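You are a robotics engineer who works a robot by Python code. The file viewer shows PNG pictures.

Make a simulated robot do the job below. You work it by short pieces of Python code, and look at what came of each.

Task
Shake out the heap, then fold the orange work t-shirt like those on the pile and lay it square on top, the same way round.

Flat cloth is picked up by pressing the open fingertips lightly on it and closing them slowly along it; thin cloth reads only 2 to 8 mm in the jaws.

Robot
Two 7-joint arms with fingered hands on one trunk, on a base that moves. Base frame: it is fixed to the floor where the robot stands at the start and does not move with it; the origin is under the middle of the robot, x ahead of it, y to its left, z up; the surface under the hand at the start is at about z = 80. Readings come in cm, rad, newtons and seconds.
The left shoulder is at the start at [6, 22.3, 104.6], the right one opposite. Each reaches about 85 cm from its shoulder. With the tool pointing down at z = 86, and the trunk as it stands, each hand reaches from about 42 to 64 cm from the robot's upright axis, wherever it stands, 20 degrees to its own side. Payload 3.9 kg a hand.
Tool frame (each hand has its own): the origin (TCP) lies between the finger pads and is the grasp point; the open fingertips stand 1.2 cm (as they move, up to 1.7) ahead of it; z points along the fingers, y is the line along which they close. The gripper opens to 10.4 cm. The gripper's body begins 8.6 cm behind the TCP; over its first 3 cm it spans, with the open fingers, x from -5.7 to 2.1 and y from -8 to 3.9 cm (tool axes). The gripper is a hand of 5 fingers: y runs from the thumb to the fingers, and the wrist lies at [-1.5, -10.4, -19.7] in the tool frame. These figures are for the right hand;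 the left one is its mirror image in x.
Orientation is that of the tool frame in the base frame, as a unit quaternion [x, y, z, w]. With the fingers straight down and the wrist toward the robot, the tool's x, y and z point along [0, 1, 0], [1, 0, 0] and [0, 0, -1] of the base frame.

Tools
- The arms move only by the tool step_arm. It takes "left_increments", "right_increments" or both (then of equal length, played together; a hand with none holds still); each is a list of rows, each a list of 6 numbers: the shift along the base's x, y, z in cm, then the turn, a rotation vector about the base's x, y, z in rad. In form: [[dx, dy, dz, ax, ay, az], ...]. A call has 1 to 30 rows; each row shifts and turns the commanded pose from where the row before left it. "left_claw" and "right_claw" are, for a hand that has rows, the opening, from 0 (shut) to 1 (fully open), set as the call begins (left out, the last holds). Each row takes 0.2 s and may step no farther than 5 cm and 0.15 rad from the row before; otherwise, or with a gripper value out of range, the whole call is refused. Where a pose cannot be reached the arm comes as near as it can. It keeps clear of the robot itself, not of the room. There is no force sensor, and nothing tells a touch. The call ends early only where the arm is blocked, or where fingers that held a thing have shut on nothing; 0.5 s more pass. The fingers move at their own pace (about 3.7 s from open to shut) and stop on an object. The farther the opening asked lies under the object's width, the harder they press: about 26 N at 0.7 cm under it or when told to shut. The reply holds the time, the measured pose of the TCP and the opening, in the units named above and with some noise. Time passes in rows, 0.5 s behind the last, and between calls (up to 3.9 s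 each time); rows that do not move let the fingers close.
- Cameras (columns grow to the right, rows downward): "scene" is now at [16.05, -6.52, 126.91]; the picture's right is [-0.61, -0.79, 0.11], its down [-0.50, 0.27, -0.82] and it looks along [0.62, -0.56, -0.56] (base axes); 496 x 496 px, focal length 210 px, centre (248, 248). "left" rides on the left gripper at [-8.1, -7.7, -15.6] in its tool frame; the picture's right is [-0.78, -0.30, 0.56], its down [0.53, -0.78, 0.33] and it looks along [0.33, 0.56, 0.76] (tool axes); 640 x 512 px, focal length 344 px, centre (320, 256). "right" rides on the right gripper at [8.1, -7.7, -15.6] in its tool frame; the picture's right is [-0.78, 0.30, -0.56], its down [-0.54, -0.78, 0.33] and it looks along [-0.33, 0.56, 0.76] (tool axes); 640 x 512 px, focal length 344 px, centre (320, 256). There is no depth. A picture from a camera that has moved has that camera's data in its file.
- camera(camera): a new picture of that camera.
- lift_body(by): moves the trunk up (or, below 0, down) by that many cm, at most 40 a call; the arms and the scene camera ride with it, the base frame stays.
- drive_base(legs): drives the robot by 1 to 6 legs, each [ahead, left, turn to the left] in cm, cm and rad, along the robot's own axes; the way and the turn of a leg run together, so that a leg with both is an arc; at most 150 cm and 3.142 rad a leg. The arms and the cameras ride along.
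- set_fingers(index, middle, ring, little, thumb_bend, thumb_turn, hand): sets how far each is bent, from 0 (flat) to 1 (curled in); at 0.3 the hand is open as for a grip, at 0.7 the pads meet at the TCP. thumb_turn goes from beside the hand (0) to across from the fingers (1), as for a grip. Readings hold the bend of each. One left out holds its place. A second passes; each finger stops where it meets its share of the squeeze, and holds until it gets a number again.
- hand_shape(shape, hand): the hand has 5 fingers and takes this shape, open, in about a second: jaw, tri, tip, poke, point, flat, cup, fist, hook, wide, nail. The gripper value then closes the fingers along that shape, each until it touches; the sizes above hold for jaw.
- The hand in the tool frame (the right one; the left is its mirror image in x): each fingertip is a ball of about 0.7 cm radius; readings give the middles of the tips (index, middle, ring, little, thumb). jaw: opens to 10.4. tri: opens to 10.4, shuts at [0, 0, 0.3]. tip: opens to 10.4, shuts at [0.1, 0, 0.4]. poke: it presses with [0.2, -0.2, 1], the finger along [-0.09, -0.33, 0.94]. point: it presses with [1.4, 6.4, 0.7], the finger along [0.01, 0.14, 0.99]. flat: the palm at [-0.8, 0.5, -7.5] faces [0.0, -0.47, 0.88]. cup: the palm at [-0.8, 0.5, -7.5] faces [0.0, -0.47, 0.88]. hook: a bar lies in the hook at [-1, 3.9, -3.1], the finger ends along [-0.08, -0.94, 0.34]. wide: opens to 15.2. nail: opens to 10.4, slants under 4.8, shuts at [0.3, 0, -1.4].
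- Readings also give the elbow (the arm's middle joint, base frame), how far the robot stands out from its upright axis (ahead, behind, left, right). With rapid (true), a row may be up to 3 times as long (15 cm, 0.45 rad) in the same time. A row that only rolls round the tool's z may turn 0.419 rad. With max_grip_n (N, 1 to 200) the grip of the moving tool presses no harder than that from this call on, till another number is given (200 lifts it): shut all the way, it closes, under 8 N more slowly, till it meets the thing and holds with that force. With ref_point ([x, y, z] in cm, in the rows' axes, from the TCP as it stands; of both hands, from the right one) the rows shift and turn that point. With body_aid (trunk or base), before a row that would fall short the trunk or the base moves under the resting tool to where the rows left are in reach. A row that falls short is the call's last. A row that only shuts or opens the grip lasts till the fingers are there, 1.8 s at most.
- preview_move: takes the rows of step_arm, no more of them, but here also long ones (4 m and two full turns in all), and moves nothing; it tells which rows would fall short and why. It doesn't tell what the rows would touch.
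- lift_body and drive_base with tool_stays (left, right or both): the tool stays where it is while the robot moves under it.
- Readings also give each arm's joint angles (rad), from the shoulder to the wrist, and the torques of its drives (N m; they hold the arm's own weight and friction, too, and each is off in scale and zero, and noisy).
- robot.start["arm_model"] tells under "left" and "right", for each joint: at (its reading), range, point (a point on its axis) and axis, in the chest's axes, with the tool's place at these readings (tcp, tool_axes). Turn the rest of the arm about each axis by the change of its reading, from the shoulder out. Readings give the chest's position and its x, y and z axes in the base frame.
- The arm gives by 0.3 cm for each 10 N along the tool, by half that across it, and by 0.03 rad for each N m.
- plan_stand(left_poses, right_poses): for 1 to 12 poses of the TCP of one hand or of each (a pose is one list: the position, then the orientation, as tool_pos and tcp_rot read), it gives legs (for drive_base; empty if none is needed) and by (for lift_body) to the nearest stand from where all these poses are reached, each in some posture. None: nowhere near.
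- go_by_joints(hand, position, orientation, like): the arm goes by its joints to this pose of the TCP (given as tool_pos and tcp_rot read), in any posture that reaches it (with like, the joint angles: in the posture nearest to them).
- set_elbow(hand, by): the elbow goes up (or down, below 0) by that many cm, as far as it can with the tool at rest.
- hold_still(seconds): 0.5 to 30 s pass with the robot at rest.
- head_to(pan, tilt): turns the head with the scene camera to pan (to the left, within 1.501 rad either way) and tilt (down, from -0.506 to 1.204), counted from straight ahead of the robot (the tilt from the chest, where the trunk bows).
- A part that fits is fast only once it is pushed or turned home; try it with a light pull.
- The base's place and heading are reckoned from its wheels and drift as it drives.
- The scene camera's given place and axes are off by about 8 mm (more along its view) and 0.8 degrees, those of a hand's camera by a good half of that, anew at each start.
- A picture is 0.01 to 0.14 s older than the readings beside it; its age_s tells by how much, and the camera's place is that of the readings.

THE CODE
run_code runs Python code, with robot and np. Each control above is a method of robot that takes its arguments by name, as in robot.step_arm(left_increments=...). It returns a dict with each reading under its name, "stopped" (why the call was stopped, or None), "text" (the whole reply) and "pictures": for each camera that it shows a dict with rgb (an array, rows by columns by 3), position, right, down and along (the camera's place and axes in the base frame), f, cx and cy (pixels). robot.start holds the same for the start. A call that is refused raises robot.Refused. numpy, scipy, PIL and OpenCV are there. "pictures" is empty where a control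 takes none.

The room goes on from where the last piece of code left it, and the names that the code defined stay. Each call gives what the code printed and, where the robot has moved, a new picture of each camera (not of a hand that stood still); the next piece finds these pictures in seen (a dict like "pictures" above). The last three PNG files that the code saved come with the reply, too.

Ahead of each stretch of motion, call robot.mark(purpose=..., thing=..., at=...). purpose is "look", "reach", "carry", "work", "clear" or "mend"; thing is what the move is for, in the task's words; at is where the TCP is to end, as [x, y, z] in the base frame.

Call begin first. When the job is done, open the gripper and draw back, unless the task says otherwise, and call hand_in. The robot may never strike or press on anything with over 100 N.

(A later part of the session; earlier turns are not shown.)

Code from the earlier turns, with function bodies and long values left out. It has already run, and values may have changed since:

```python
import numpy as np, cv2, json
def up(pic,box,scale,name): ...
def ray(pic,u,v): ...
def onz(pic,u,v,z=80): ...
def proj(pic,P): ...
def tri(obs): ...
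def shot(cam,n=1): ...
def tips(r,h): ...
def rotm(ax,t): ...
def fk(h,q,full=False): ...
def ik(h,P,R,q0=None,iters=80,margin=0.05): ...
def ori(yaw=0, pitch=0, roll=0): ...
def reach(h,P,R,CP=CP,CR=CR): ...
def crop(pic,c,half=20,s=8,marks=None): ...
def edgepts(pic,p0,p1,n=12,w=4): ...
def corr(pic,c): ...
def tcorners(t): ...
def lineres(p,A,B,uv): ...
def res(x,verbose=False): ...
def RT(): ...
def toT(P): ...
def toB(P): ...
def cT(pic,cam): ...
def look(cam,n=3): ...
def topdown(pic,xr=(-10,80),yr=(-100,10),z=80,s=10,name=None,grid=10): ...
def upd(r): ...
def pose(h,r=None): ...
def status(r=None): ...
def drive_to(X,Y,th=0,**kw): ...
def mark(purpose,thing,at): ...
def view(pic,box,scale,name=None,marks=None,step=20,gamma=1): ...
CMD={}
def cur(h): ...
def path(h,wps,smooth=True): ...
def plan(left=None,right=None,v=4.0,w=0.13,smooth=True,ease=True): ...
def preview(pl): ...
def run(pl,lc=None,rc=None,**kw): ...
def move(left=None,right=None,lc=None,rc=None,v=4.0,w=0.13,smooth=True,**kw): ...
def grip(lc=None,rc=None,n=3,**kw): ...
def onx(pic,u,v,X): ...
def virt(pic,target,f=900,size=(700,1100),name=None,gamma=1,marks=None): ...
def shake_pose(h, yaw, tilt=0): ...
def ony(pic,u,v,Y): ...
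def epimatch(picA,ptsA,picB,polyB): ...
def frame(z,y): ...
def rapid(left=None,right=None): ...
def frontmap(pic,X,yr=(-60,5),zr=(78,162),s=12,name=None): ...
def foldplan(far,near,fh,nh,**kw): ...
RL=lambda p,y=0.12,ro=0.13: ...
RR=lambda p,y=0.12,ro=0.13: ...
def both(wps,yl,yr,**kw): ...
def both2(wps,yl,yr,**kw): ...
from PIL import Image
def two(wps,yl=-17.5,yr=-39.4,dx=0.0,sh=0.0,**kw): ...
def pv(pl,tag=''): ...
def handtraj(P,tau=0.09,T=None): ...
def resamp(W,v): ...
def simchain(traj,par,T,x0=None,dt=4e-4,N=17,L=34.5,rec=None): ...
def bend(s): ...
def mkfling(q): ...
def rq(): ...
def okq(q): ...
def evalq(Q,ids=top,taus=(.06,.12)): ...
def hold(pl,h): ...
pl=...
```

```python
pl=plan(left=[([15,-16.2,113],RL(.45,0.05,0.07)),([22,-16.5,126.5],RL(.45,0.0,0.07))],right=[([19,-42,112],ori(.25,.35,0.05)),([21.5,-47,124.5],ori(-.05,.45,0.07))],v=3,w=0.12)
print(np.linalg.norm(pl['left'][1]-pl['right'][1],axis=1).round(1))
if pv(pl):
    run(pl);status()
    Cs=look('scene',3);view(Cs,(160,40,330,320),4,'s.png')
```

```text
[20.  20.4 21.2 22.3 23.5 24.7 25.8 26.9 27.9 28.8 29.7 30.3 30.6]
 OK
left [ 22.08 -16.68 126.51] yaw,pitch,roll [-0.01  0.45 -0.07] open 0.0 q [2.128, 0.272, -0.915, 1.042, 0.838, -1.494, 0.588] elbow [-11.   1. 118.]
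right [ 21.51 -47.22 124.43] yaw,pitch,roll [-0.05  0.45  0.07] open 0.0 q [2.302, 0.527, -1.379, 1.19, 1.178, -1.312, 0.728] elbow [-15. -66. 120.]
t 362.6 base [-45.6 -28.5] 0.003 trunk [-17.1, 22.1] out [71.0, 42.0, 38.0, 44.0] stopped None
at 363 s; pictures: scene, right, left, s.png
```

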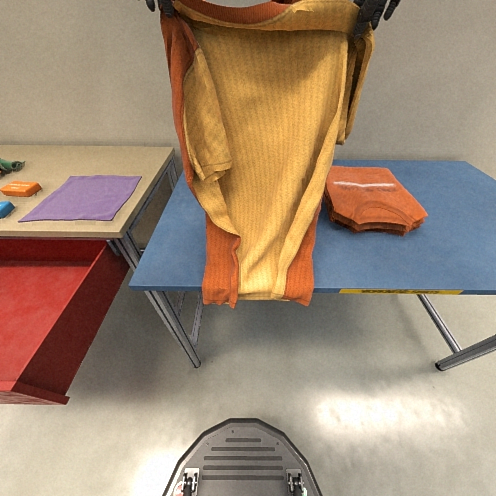

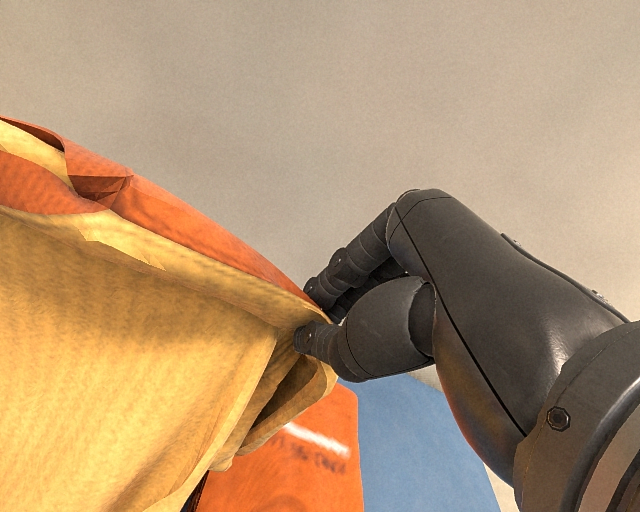

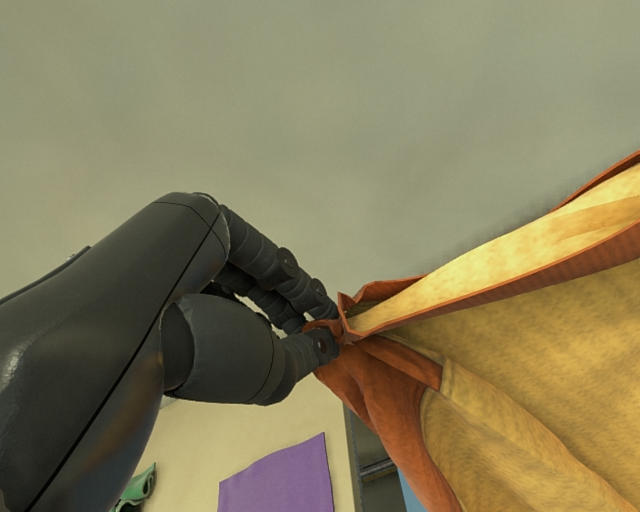

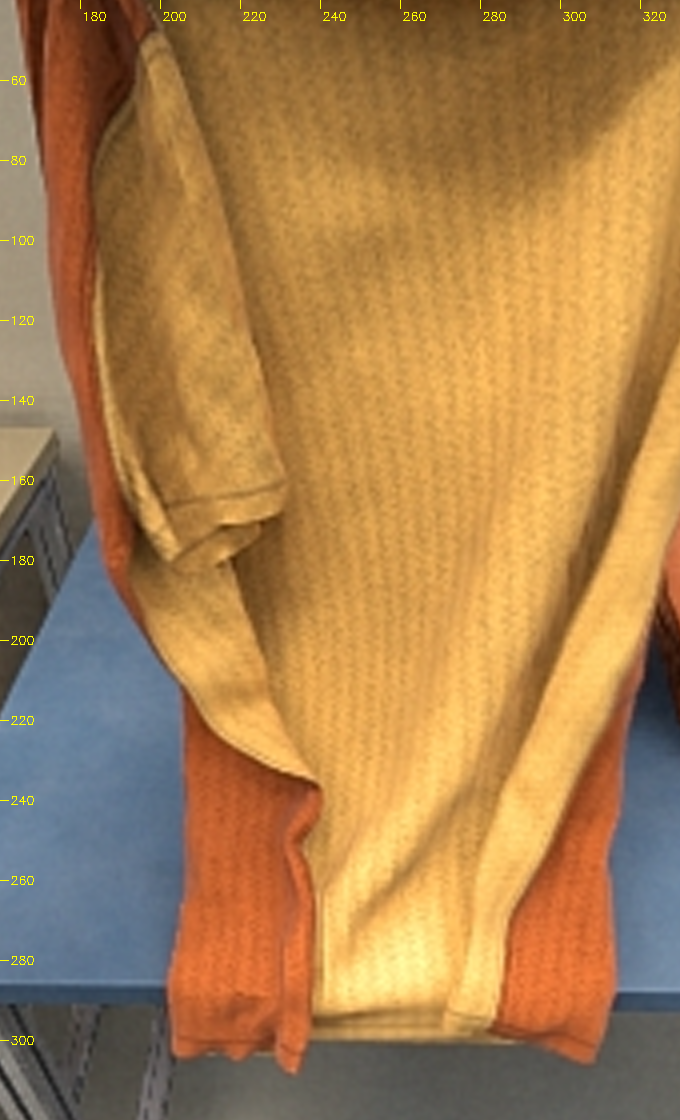

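```python
def sh2(wps,yl=-16.6,yr=-47.2,**kw):
    return plan(left=[([x,yl,z],RL(p,0.0,0.06)) for x,z,p in wps],right=[([x-1.5*min(1,(126-z)/25),yr,z-2*max(0,(z-90)/36)],ori(-.03,p,0.06)) for x,z,p in wps],**kw)
pl=sh2([(29,122,.42)],v=2.5)
if pv(pl):
    mark('work','t-shirt (lay it flat, print down)',[60,-16.6,83])
    run(pl)
    drive_to(-21.2,-28.3,0,tool_stays='both');CMD.clear();status()
    for X,pt in ((61,.38),(60,.35),(59,.35)):
        pl=sh2([(37,115.5,.4),(46.5,105.5,.35),(55.5,92,.33),(X,83.2,pt)],v=2.6,w=.1)
        if pv(pl,str(X)):
            run(pl);status();break
    Cs=look('scene',3);Cl=look('left',2);Cr=look('right',2)
    Image.fromarray(np.hstack([topdown(p,(-6,70),(-58,-4),81,10,grid=5) for p in (Cs,Cl,Cr)])).save('a.png')
```

```text
OK
left [ 28.91 -16.62 122.03] yaw,pitch,roll [-0.    0.41 -0.06] open 0.0 q [2.051, 0.492, -0.815, 1.819, 0.993, -1.946, 0.986] elbow [ 12.   8. 115.]
right [ 28.62 -47.33 120.18] yaw,pitch,roll [-0.03  0.42  0.06] open 0.0 q [2.367, 0.848, -1.295, 1.913, 1.29, -1.583, 1.063] elbow [  3. -74. 118.]
t 371.0 base [-21.4 -28.3] -0.006 trunk [-17.1, 22.1] out [53.0, 42.0, 44.0, 53.0] stopped None
61 OK
left [ 60.94 -16.63  83.32] yaw,pitch,roll [-0.    0.38 -0.06] open 0.0 q [1.517, 0.216, -1.244, 0.749, 0.618, -0.695, 0.785] elbow [16. -1. 98.]
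right [ 59.46 -47.17  83.21] yaw,pitch,roll [-0.03  0.38  0.05] open 0.0 q [1.62, 0.408, -1.555, 0.916, 0.757, -0.639, 0.96] elbow [ 15. -62. 101.]
t 375.7 base [-21.4 -28.3] -0.006 trunk [-17.1, 22.1] out [85.0, 42.0, 35.0, 40.0] stopped None
at 376 s; pictures: scene, right, left, a.png
```

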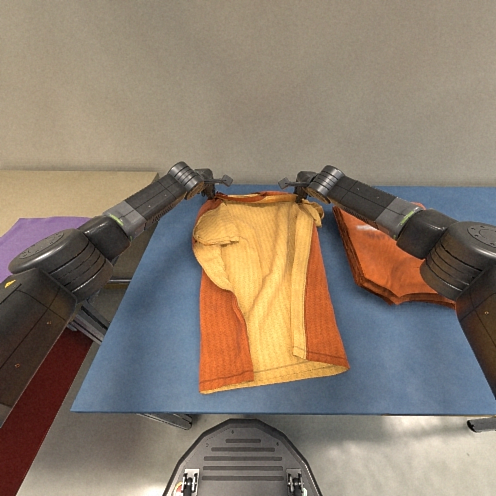

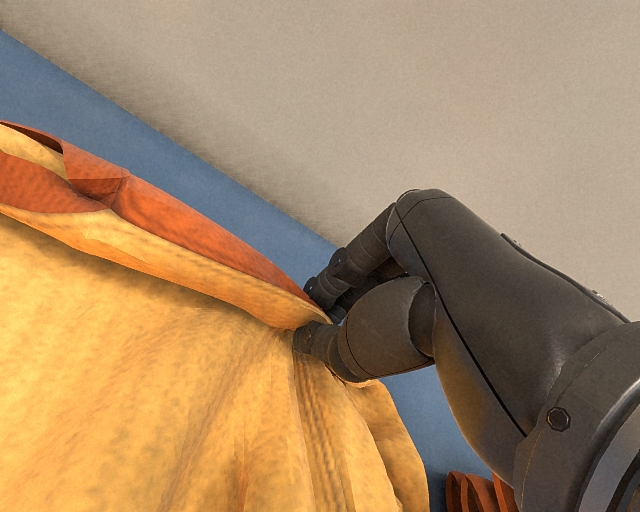

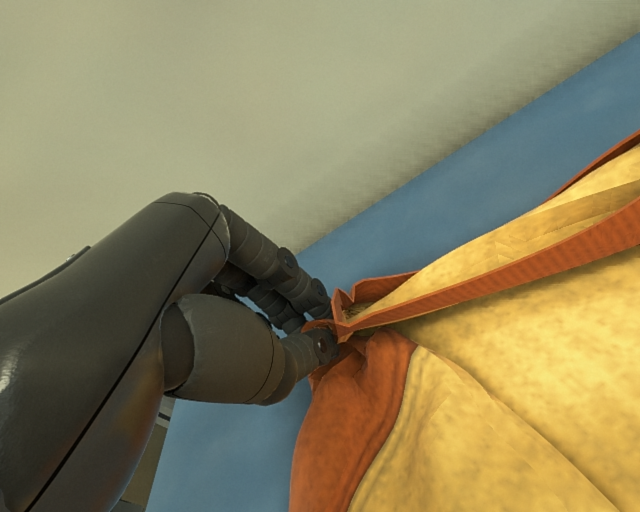

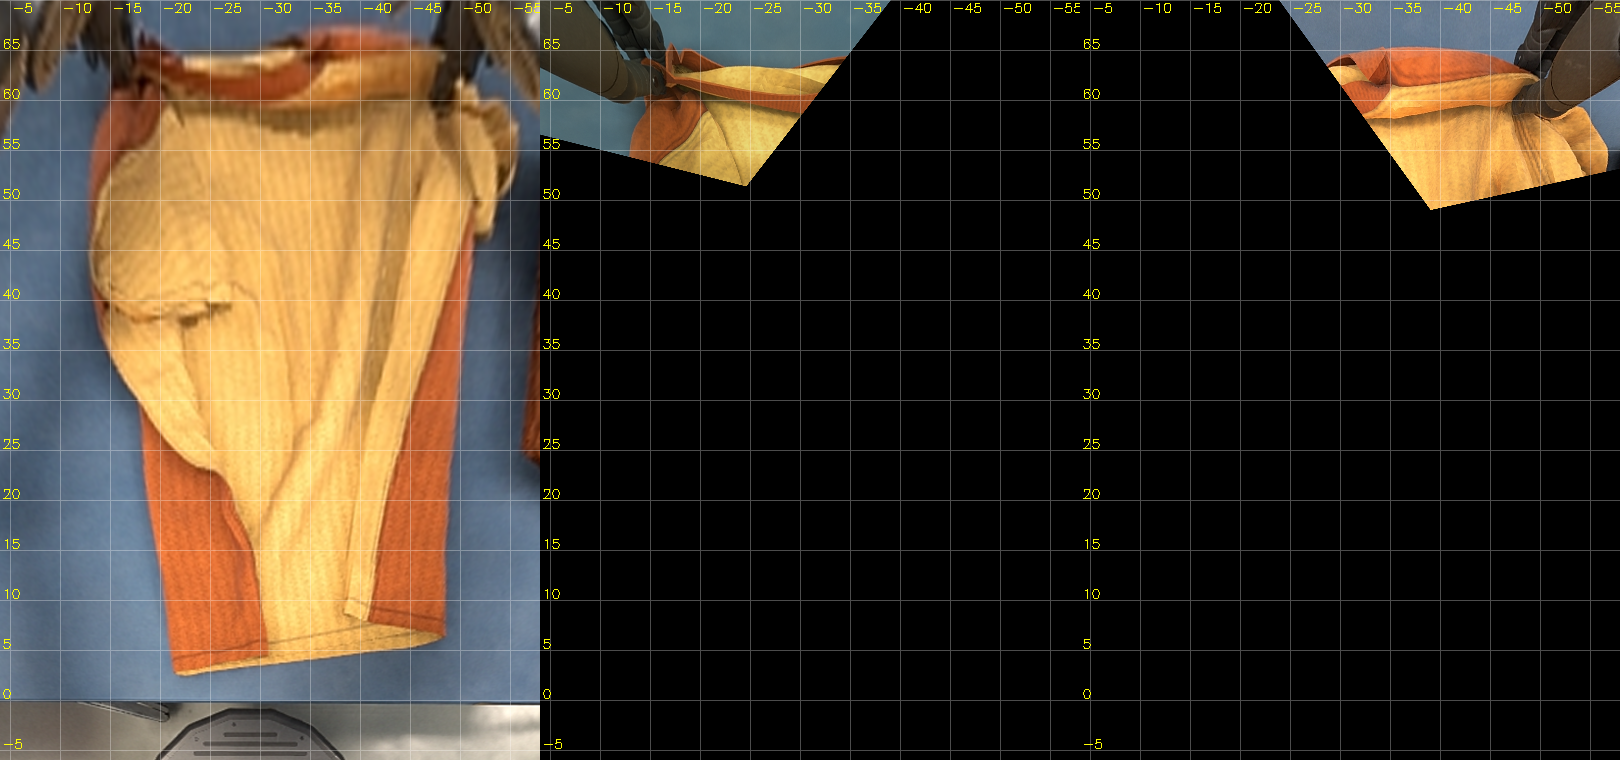

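```python
pl=plan(left=[([60.8,-16.6,82.5],RL(.36,0,.06))],right=[([60,-47.2,82.5],ori(-.03,.36,.06))],v=1)
if pv(pl):
    run(pl)
mark('clear','shoulders of the t-shirt',[38,-14,99])
grip(lc=0.35,rc=0.35,n=1)
pl=plan(left=[([60.8,-16.4,87.5],RL(.42,0,.06)),([52,-14,95],ori(-.2,.25)),([39,-14,98],ori(-.35,.05))],right=[([60.3,-47.2,87.5],ori(-.03,.42,.06)),([55,-50,94],ori(.05,.25)),([46,-55,98],ori(.1,.05))],v=[2.2,4,4])
if pv(pl):
    run(pl);status()
    Cs=look('scene',4);Cl=look('left',2);Cr=look('right',2)
    Image.fromarray(np.hstack([topdown(p,(20,70),(-62,-6),81.3,11,grid=5) for p in (Cs,Cl,Cr)])).save('a.png')
```

```text
OK
 OK
left [ 38.88 -13.83  98.  ] yaw,pitch,roll [-0.35  0.05  0.  ] open 3.81 q [1.723, 0.684, -1.133, 1.648, 1.199, -1.407, 0.562] elbow [ 11.  13. 105.]
right [ 45.97 -54.74  97.94] yaw,pitch,roll [0.1  0.05 0.  ] open 3.64 q [1.944, 0.752, -1.489, 1.318, 1.342, -1.197, 0.497] elbow [  9. -72. 110.]
t 381.2 base [-21.4 -28.3] -0.006 trunk [-17.1, 22.1] out [74.0, 42.0, 49.0, 50.0] stopped None
at 381 s; pictures: scene, right, left, a.png
```

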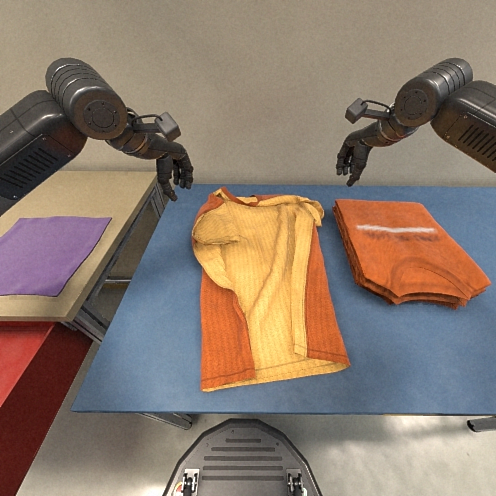

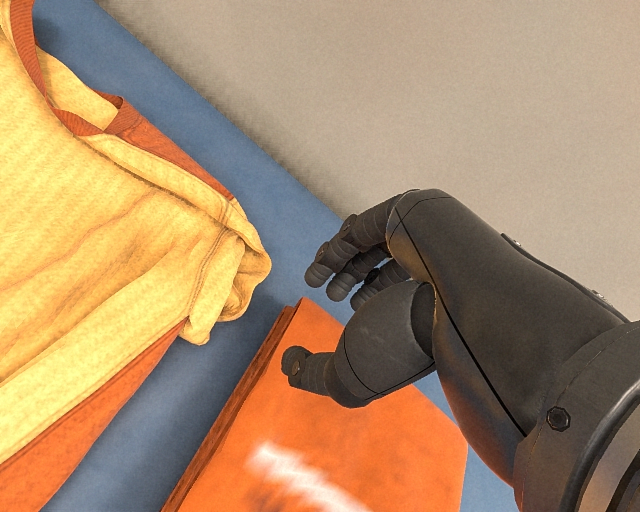

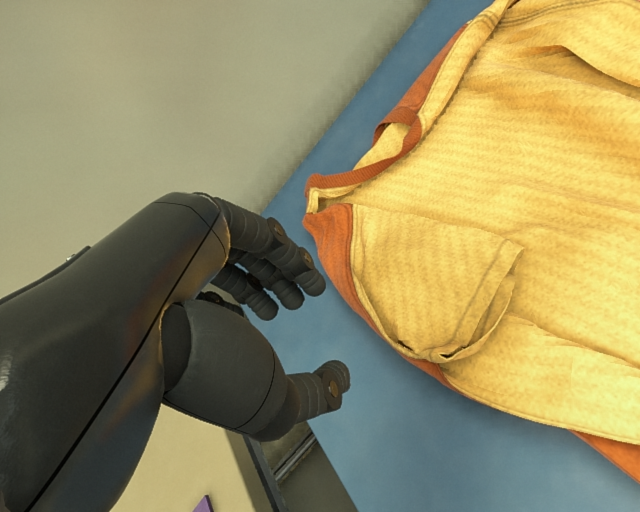

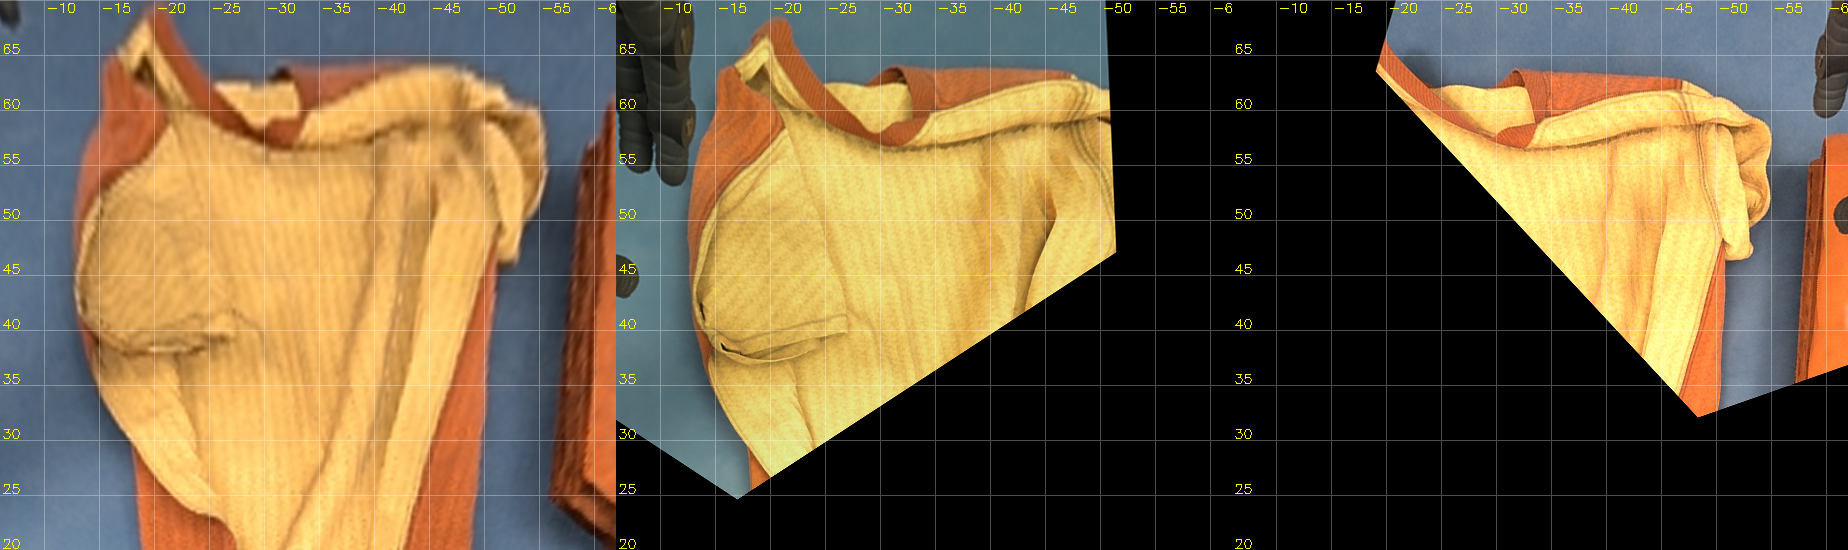

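```python
Cs=look('scene',10)
view(Cl,(380,210,560,400),5.5,'l.png',gamma=1.3);view(Cr,(150,170,310,370),5.5,'r.png',gamma=1.6)
Image.fromarray(np.hstack([view(Cs,(185,185,255,265),11,gamma=1.3,step=10),view(Cs,(280,185,340,265),11,gamma=1.3,step=10)])).save('s.png')
```

```text
at 381 s; pictures: l.png, r.png, s.png
```

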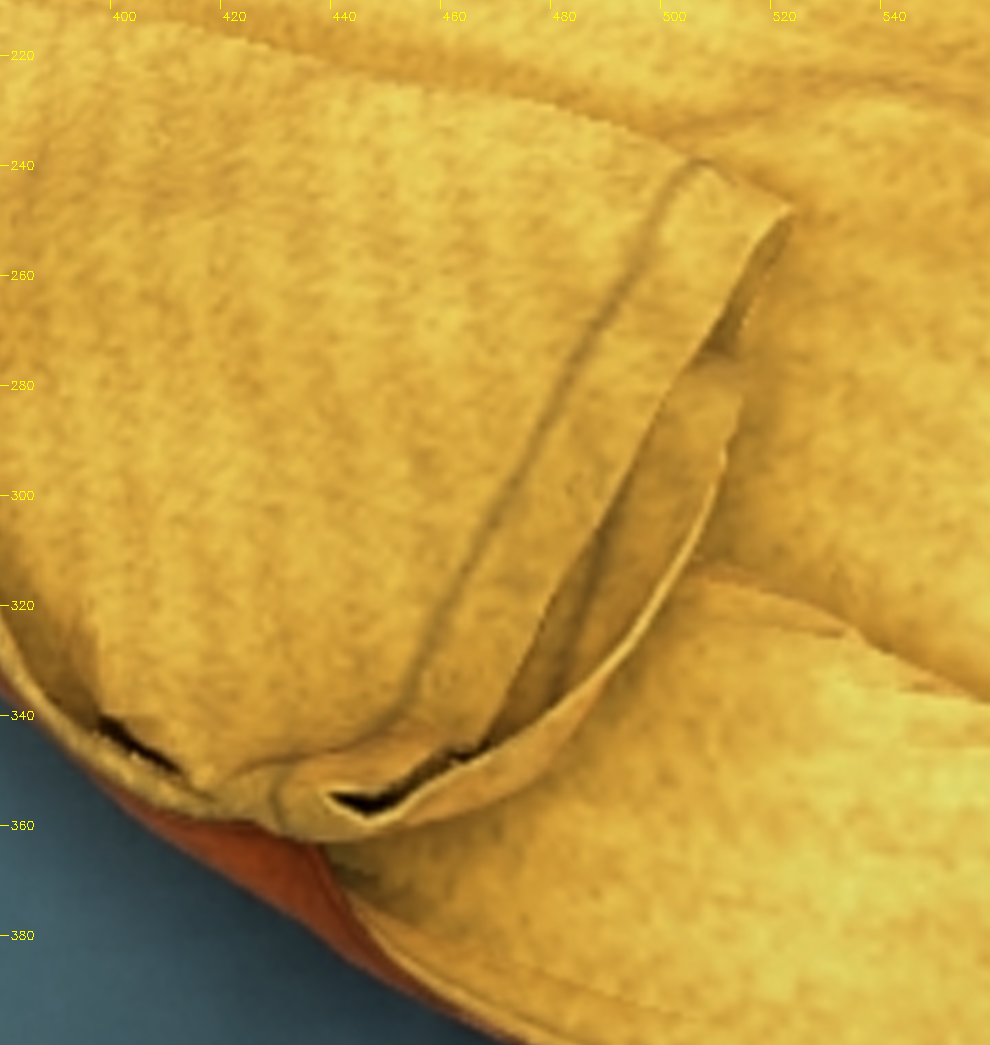

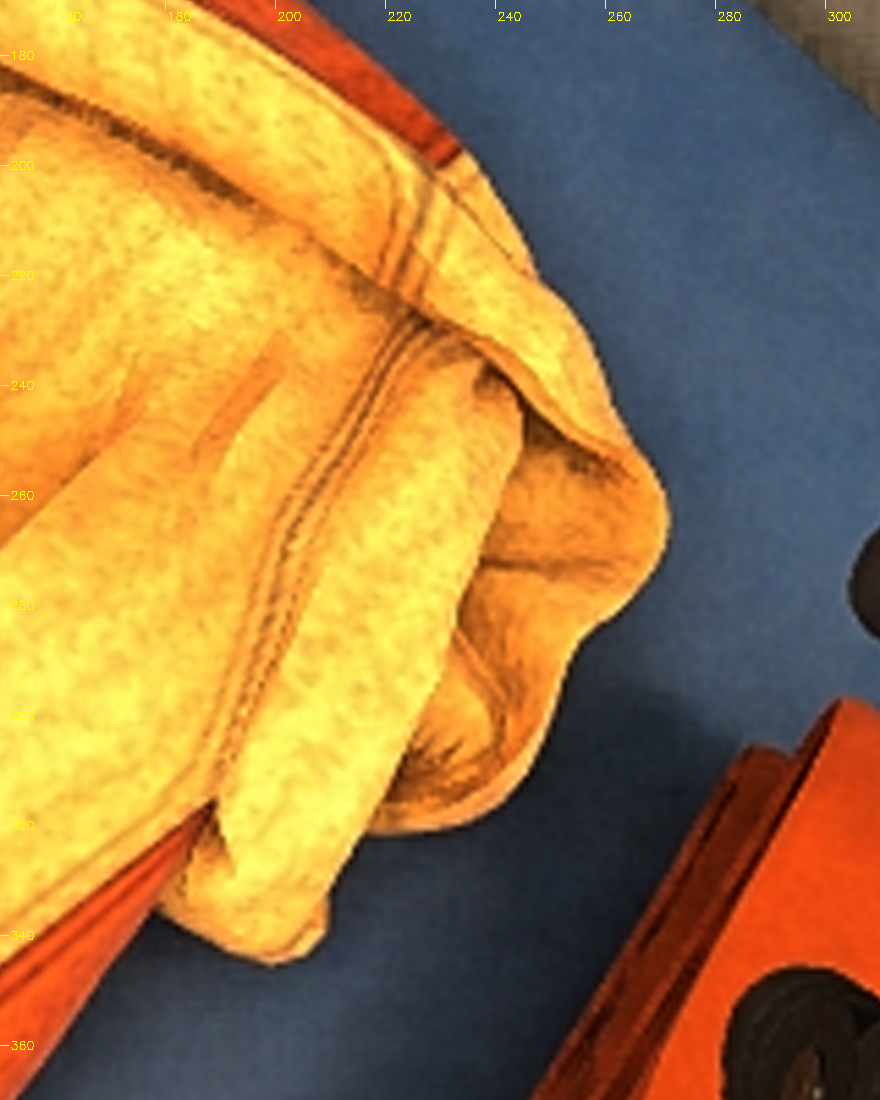

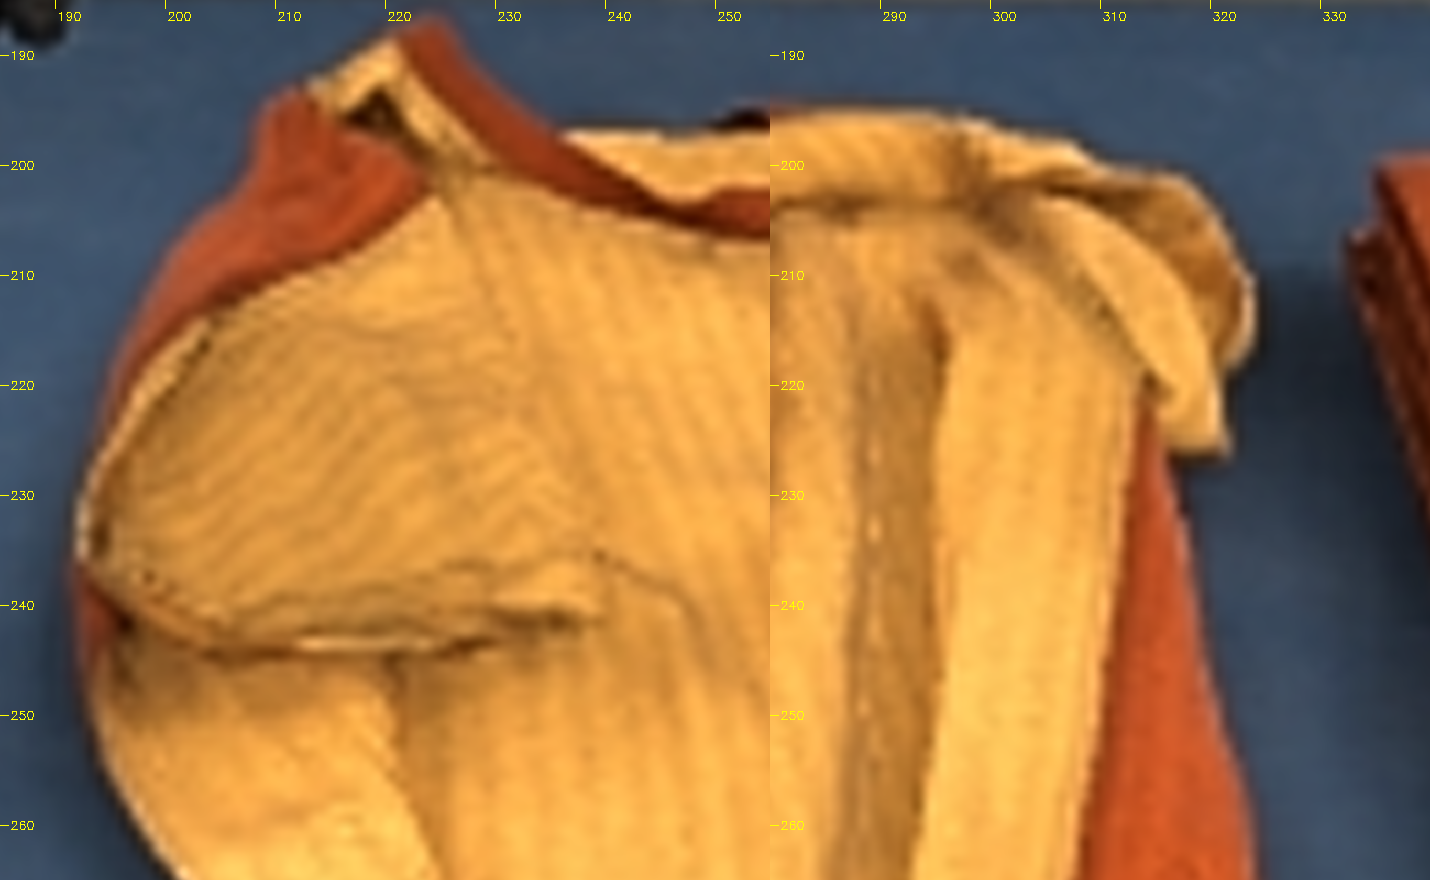

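```python
print('L top corner',tri([(Cl,524,248),(Cs,239.5,240.5)]))
print('L lip');epimatch(Cl,[(510,297),(495,325),(470,349),(445,361)],Cs,[(194,237),(203,244),(212,244),(225,244),(232,242.5),(238,242)])
print('L sh pt',tri([(Cl,352,204),(Cs,224,202.5)]))
print('L armpit',tri([(Cl,436,364),(Cs,194,243)]))
print('L neck',tri([(Cl,310,174),(Cs,224,186.5)]),'L corner',tri([(Cl,305,216),(Cs,211,193)]))
print('R armpit',tri([(Cr,189,316),(Cs,314,220)]))
print('R sleeve tip',tri([(Cr,203,344),(Cs,321,226)]))
print('R sleeve outer',tri([(Cr,271,263),(Cs,319,202)]),tri([(Cr,245,312),(Cs,323.5,215)]))
print('R sh pt',tri([(Cr,228,200),(Cl,467,22)]))
print('R neck',tri([(Cr,105,131),(Cl,419,110)]),tri([(Cr,121,97),(Cl,378,128)]))
print('ridge');epimatch(Cr,[(244,245),(232,285),(215,320)],Cs,[(306,202),(313,206),(318,213),(321,223)])
print('pile corner',tri([(Cr,302,297),(Cs,336,199.5)]),tri([(Cr,285,306),(Cs,333,207)]))
```

```text
L top corner (array([ 39.94, -27.23,  80.86]), array([0.09, 0.09]))
L lip
(510, 297) [ 37.82 -22.97  81.56] 0.01 [224. 244.]
(495, 325) [ 36.96 -20.38  82.41] 0.0 [214. 244.]
(470, 349) [ 37.14 -17.63  82.22] 0.01 [205. 244.]
(445, 361) [ 37.44 -15.69  83.76] 0.01 [197. 239.]
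L sh pt (array([ 58.15, -21.37,  81.74]), array([0.04, 0.04]))
L armpit (array([ 38.5 , -14.49,  81.28]), array([0.22, 0.22]))
L neck (array([ 65.46, -21.01,  83.81]), array([0.04, 0.04])) L corner (array([ 61.62, -16.56,  83.35]), array([0.06, 0.06]))
R armpit (array([ 47.83, -50.59,  82.46]), array([0.04, 0.04]))
R sleeve tip (array([ 47.11, -53.21,  80.58]), array([0.05, 0.05]))
R sleeve outer (array([ 57.54, -54.39,  82.66]), array([0.06, 0.06])) (array([ 51.72, -54.9 ,  81.46]), array([0.03, 0.03]))
R sh pt (array([ 61.56, -46.54,  82.28]), array([0.45, 0.45]))
R neck (array([ 57.99, -34.3 ,  82.98]), array([0.21, 0.21])) (array([ 64.19, -31.4 ,  80.75]), array([0.07, 0.07]))
ridge
(244, 245) [ 57.82 -50.93  81.89] 0.0 [308. 203.]
(232, 285) [ 52.51 -52.11  82.96] 0.0 [316. 210.]
(215, 320) [ 48.93 -52.69  82.31] 0.0 [320. 218.]
pile corner (array([ 54.38, -58.29,  85.78]), array([0.17, 0.17])) (array([ 53.97, -58.01,  83.13]), array([0.15, 0.15]))
at 381 s; pictures: none, as the robot has not moved
```

```python
mark('mend','right shoulder of the t-shirt (stroke it flat)',[56,-37,81])
r=upd(robot.hand_shape(shape='flat',hand='right'));print(r['right_fingertips'])
TP=np.array(r['right_fingertips'])
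for p in (-0.1,0,0.1,0.2):
    R=ori(0.1,p);print(p,(TP@R.T).round(1).tolist())
for p,X in ((0,56),(0,57),(0.1,58),(0.1,59),(0.15,60)):
    R=ori(0.1,p);z=81.9-(TP[:3]@R.T)[:,2].min()
    pv(plan(right=[([46,-38,z+3],R),([X,-36,z],R)],v=4.5),str((p,X,round(z,1))))
```

```text
[[1.08, 9.39, -2.17], [-1.17, 10.51, -1.77], [-3.21, 9.02, -1.63], [-5.42, 7.04, -3.02], [4.5, 5.4, -4.61]]
-0.1 [[9.4, 2.0, 1.2], [10.7, -0.1, 0.7], [9.4, -2.3, 0.7], [7.8, -4.7, 2.3], [5.4, 5.1, 4.0]]
0 [[9.2, 2.0, 2.2], [10.6, -0.1, 1.8], [9.3, -2.3, 1.6], [7.5, -4.7, 3.0], [4.9, 5.0, 4.6]]
0.1 [[9.0, 2.0, 3.1], [10.3, -0.1, 2.8], [9.1, -2.3, 2.5], [7.2, -4.7, 3.7], [4.4, 5.0, 5.1]]
0.2 [[8.6, 2.0, 4.0], [10.0, -0.2, 3.8], [8.8, -2.3, 3.4], [6.8, -4.8, 4.4], [3.9, 4.9, 5.6]]
(0, 56, np.float64(80.3)) OK
(0, 57, np.float64(80.3)) right hand would fall short: row 9 (row 9: the arm is stretched; short by 0.7 cm and 0.0 rad; the last pose is in reach with the trunk moved by -15.0 cm; with body_aid the robot looks for a place from which the rows are in reach)
right 
(0.1, 58, np.float64(79.4)) OK
(0.1, 59, np.float64(79.4)) right hand would fall short: row 10 (row 10: the arm is stretched; short by 0.9 cm and 0.0 rad; the last pose is in reach with the trunk moved by -15.0 cm; with body_aid the robot looks for a place from which the rows are in reach)
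right 
(0.15, 60, np.float64(78.9)) right hand would fall short: row 10 (row 10: the arm is stretched; short by 1.1 cm and 0.0 rad; the last pose is in reach with the trunk moved by -15.0 cm; with body_aid the robot looks for a place from which the rows are in reach)
right
at 382 s; pictures: scene, right
```

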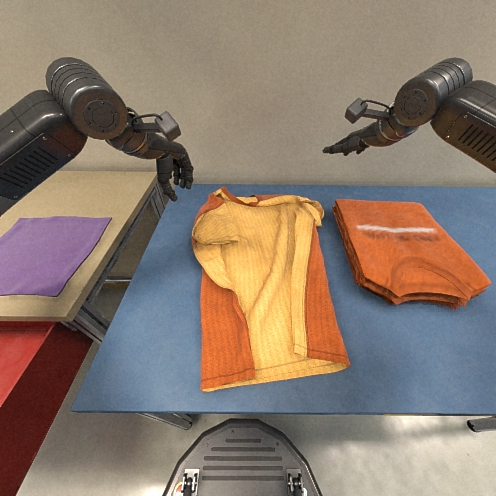

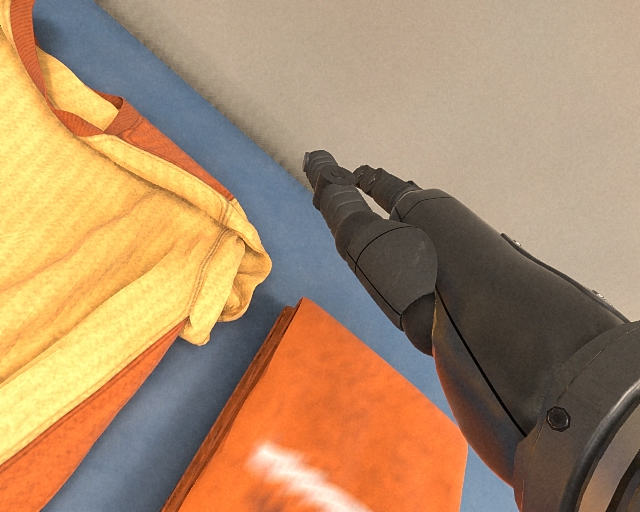

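```python
R=ori(0.12,0.1,-0.05);o3=(TP@R.T);print(o3.round(1))
zt=81.8-o3[1,2]
pl=plan(right=[([44,-41,87],R),([44.3,-38.8,zt+.1],R),([57.6,-36.8,zt],R),([57.3,-37,zt+5],R)],v=[4,2,2,2.5],smooth=False)
if pv(pl):
    mark('mend','right shoulder of the t-shirt (stroke it flat)',[57.6,-36.8,zt])
    run(pl);status()
    Cs=look('scene',4);Cl=look('left',2);Cr=look('right',2)
    Image.fromarray(np.hstack([topdown(p,(35,72),(-60,-10),81.3,12,grid=5) for p in (Cs,Cl,Cr)])).save('a.png')
```

```text
[[ 8.9  2.3  3. ]
 [10.3  0.2  2.9]
 [ 9.1 -2.   2.7]
 [ 7.3 -4.4  4. ]
 [ 4.3  5.3  4.9]]
 OK
left [ 38.86 -13.75  98.01] yaw,pitch,roll [-0.35  0.05 -0.  ] open 3.81 q [1.724, 0.684, -1.131, 1.649, 1.201, -1.408, 0.564] elbow [ 11.  13. 105.]
right [ 57.34 -36.79  83.91] yaw,pitch,roll [ 0.12  0.1  -0.05] open 0.0 q [1.702, 0.065, -1.515, 0.546, 1.143, -0.887, 0.469] elbow [ 17. -51. 103.]
t 387.1 base [-21.4 -28.3] -0.006 trunk [-17.1, 22.1] out [91.0, 42.0, 49.0, 29.0] stopped None
at 387 s; pictures: scene, right, a.png
```

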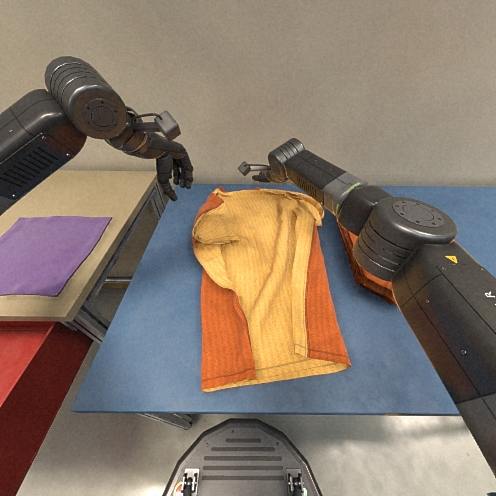

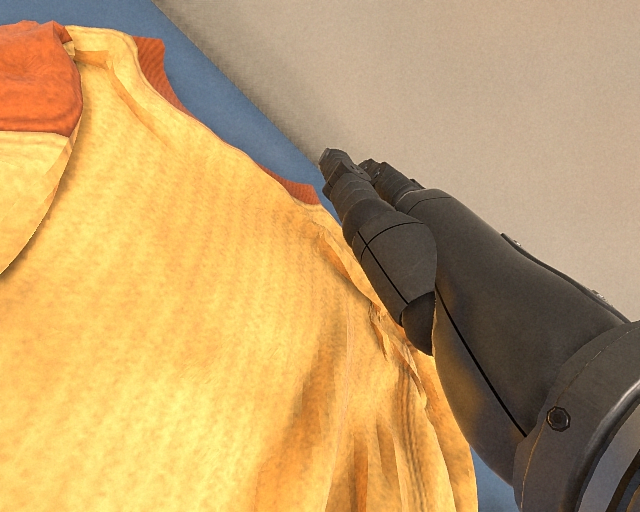

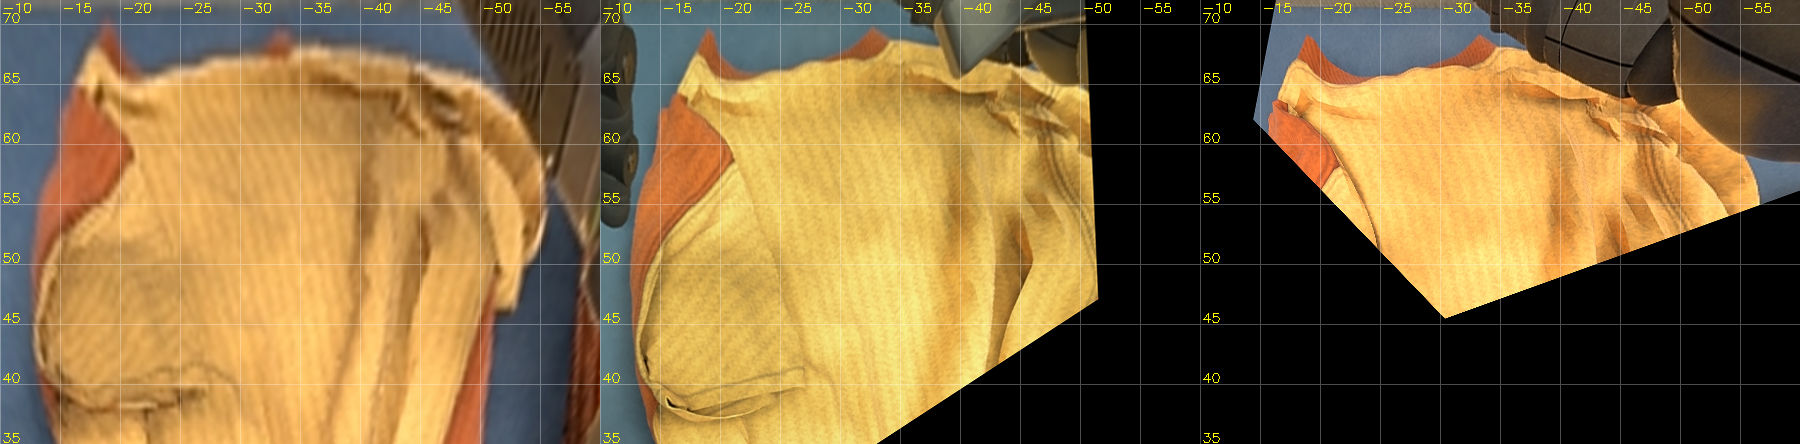

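```python
mark('reach','both sleeves of the t-shirt',[38.5,-21.5,82.7])
pl=plan(left=[([38.5,-21,90],ori(-.05,0,-.05))],right=[([53,-44,90],ori(.6,0.0)),([48.6,-51.5,92],ori(1.25,-.1))],v=4,w=.14) if False else None
pl=plan(left=[([38.6,-17,94],ori(-.2,0.02)),([38.5,-21.3,88],ori(-.02,0))],right=[([53,-44,89],ori(.6,0.0)),([48.6,-52,92],ori(1.25,-.1,-.1))],v=4,w=.14)
if pv(pl):
    run(pl,lc=0.28)
    r=upd(robot.hand_shape(shape='jaw',hand='right'))
    pl=plan(left=[([38.5,-21.4,85.5],ori(0,0))],right=[([48.6,-52.4,89],ori(1.3,-.15,-.1))],v=.6)
    if pv(pl):
        run(pl,lc=0.28,rc=0.22);status()
        Cl2=look('left',2);Cr2=look('right',2);Cs=look('scene',3)
        Image.fromarray(np.hstack([view(Cl2,(260,230,480,450),3.5,gamma=1.3,marks=[[36.3,-21.4,82.4],[38.5,-21.4,82.4],[40.7,-21.4,82.4]]),view(Cr2,(140,230,360,450),3.5,gamma=1.5,marks=[[48.6,-52.6,82.3],[47.1,-53.2,80.6],[47.8,-50.6,82.5]])])).save('a.png')
```

```text
OK
 OK
left [ 38.48 -21.27  85.53] yaw,pitch,roll [ 0. -0. -0.] open 3.0 q [1.573, 0.471, -1.314, 1.665, 0.845, -1.485, 1.136] elbow [ 14.   7. 100.]
right [ 48.62 -52.22  88.95] yaw,pitch,roll [ 1.3  -0.15 -0.1 ] open 2.16 q [1.768, 0.314, -1.215, 0.403, 1.682, -1.484, -1.258] elbow [ 16. -59. 106.]
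t 393.6 base [-21.4 -28.3] -0.006 trunk [-17.1, 22.1] out [77.0, 42.0, 42.0, 37.0] stopped None
at 394 s; pictures: scene, right, left, a.png
```

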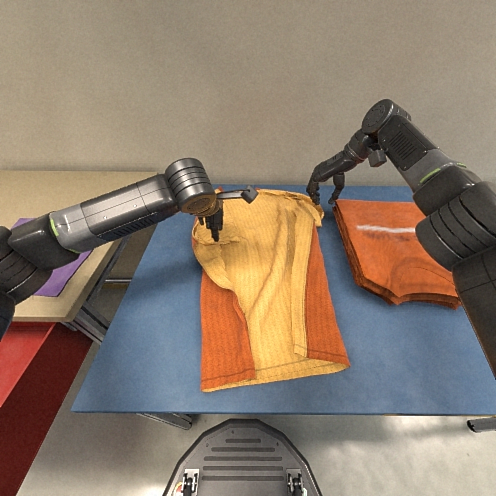

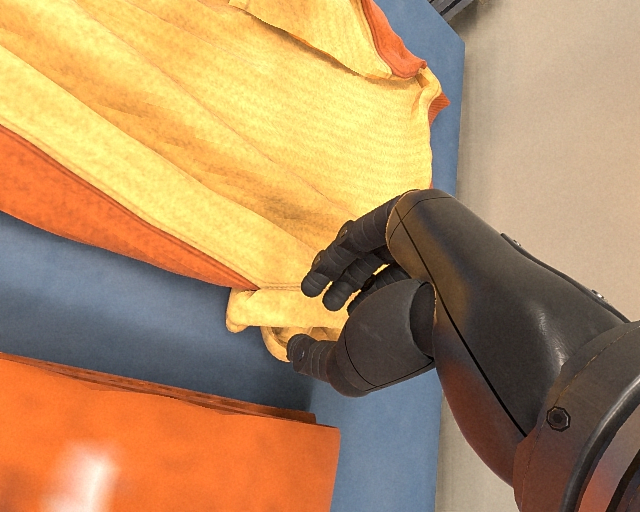

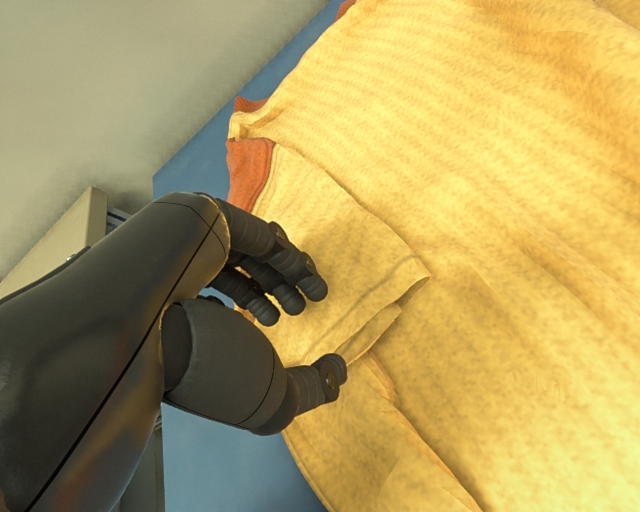

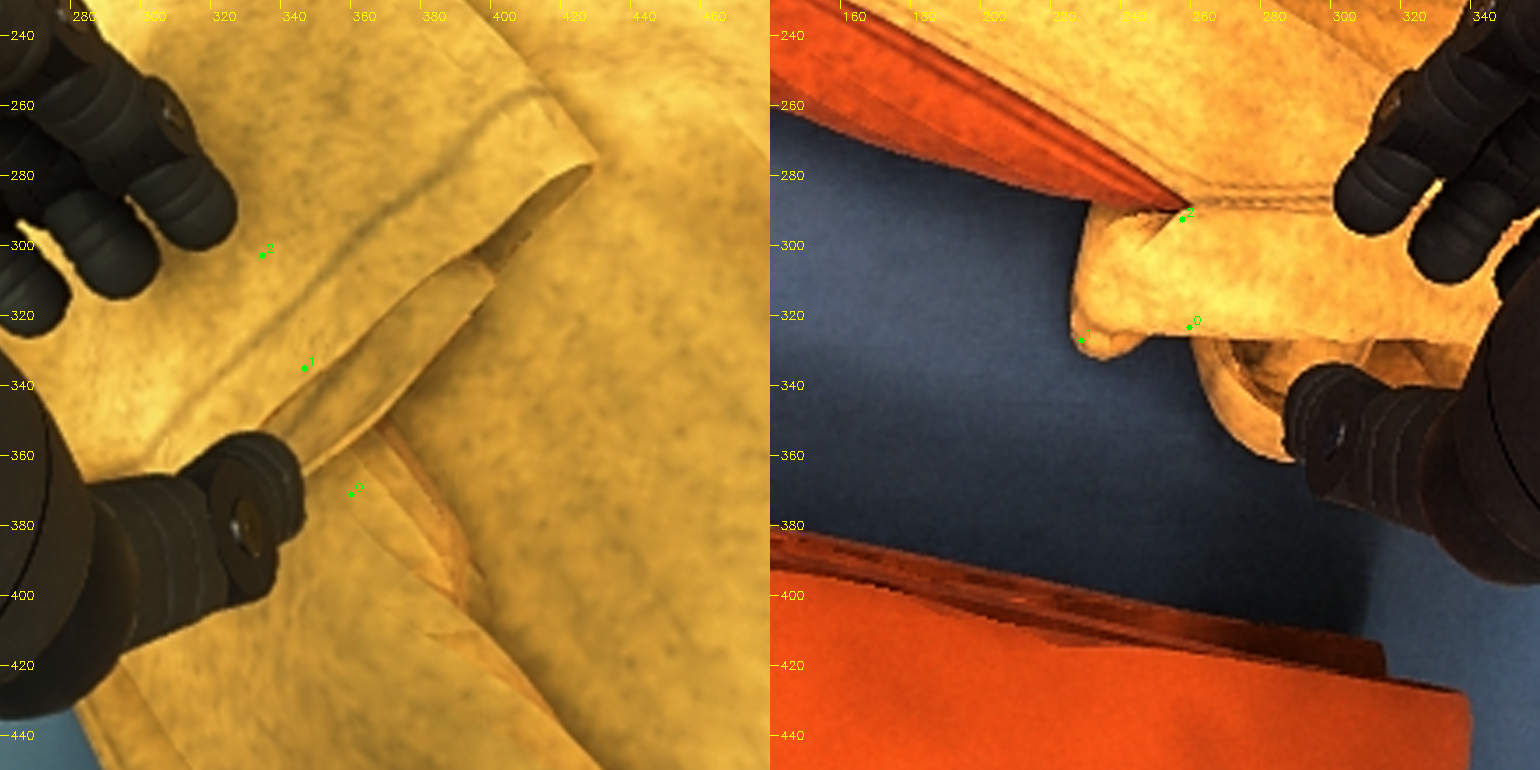

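```python
print(tri([(Cl,524,248),(Cl2,429,276)]),tri([(Cl,505,275),(Cl2,394,302)]),tri([(Cl,515,277),(Cl2,401,311)]))
print('upper edge');epimatch(Cl2,[(380,311),(360,330),(340,347)],Cl,[(505,275),(498,286),(488,305),(478,322),(468,344)])
print('stitch');epimatch(Cl2,[(390,272),(360,298),(335,323),(310,348)],Cl,[(506,239),(495,255),(483,278),(470,302),(459,325),(453,340)])
print('lip');epimatch(Cl2,[(390,325),(372,345),(355,360)],Cl,[(515,277),(514,288),(509,302),(496,323),(480,340),(460,355),(445,361)])
print('flap edge',tri([(Cl,537,327),(Cl2,394,392)]))
print('R',tri([(Cr,189,316),(Cr2,259,290)]),tri([(Cr,203,344),(Cr2,231,331)]))
```

```text
(array([ 39.73, -27.03,  81.13]), array([0.03, 0.03])) (array([ 39.57, -24.36,  80.62]), array([0., 0.])) (array([ 38.72, -24.6 ,  81.01]), array([0., 0.]))
upper edge
(380, 311) [ 39.14 -23.6   81.57] 0.0 [501. 281.]
(360, 330) [ 38.8  -21.87  81.35] 0.0 [491. 300.]
(340, 347) [ 38.38 -20.33  81.6 ] 0.0 [482. 316.]
stitch
(390, 272) [ 41.07 -25.15  81.41] 0.0 [495. 255.]
(360, 298) [ 40.22 -22.99  82.22] 0.0 [484. 277.]
(335, 323) [ 39.75 -20.73  81.97] 0.0 [471. 301.]
(310, 348) [ 39.06 -18.58  82.13] 0.0 [459. 324.]
lip
(390, 325) [ 38.08 -23.82  81.63] 0.0 [514. 286.]
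(372, 345) [ 37.44 -22.45  81.94] 0.0 [509. 303.]
(355, 360) [ 37.28 -20.91  81.46] 0.0 [498. 319.]
flap edge (array([ 34.91, -22.27,  81.11]), array([0.07, 0.07]))
R (array([ 74.36, -38.39,  29.3 ]), array([2.86, 2.86])) (array([ 77.59, -47.77,  11.76]), array([3.6, 3.6]))
at 394 s; pictures: none, as the robot has not moved
```

```python
pl=plan(left=[([38.8,-23.1,83.6],ori(0.1,.06)),([38.8,-23.2,82.1],ori(0.12,.08))],right=[([48.5,-52.4,85],ori(1.35,-.05,-.08)),([48.5,-52.4,82.0],ori(1.38,0,-.08))],v=[2,1.5])
if pv(pl):
    run(pl);r=grip(lc=0,rc=0,n=1)
    mark('work','t-shirt (pull the left flap flat by its cuff)',[44,-31.5,83])
    pl=plan(left=[([39.3,-24.2,86.5],ori(0.15,.08))],v=1.5)
    run(pl);status()
    Cl2=look('left',2);Cr2=look('right',2);Cs=look('scene',3)
    Image.fromarray(np.hstack([view(Cl2,(260,230,480,450),3.5,gamma=1.3),view(Cr2,(190,200,410,420),3.5,gamma=1.5)])).save('a.png')
    view(Cs,(180,180,340,300),6,'s.png',gamma=1.2)
```

```text
OK
left [ 39.23 -24.13  86.55] yaw,pitch,roll [ 0.15  0.08 -0.  ] open 0.0 q [1.599, 0.356, -1.342, 1.628, 0.728, -1.593, 1.323] elbow [ 16.   3. 100.]
right [ 48.53 -52.2   81.98] yaw,pitch,roll [ 1.38  0.   -0.08] open 0.0 q [1.67, 0.269, -1.19, 0.194, 1.845, -1.445, -1.541] elbow [ 16. -58. 103.]
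t 399.1 base [-21.4 -28.3] -0.006 trunk [-17.1, 22.1] out [76.0, 42.0, 39.0, 39.0] stopped None
at 399 s; pictures: scene, right, left, a.png, s.png
```

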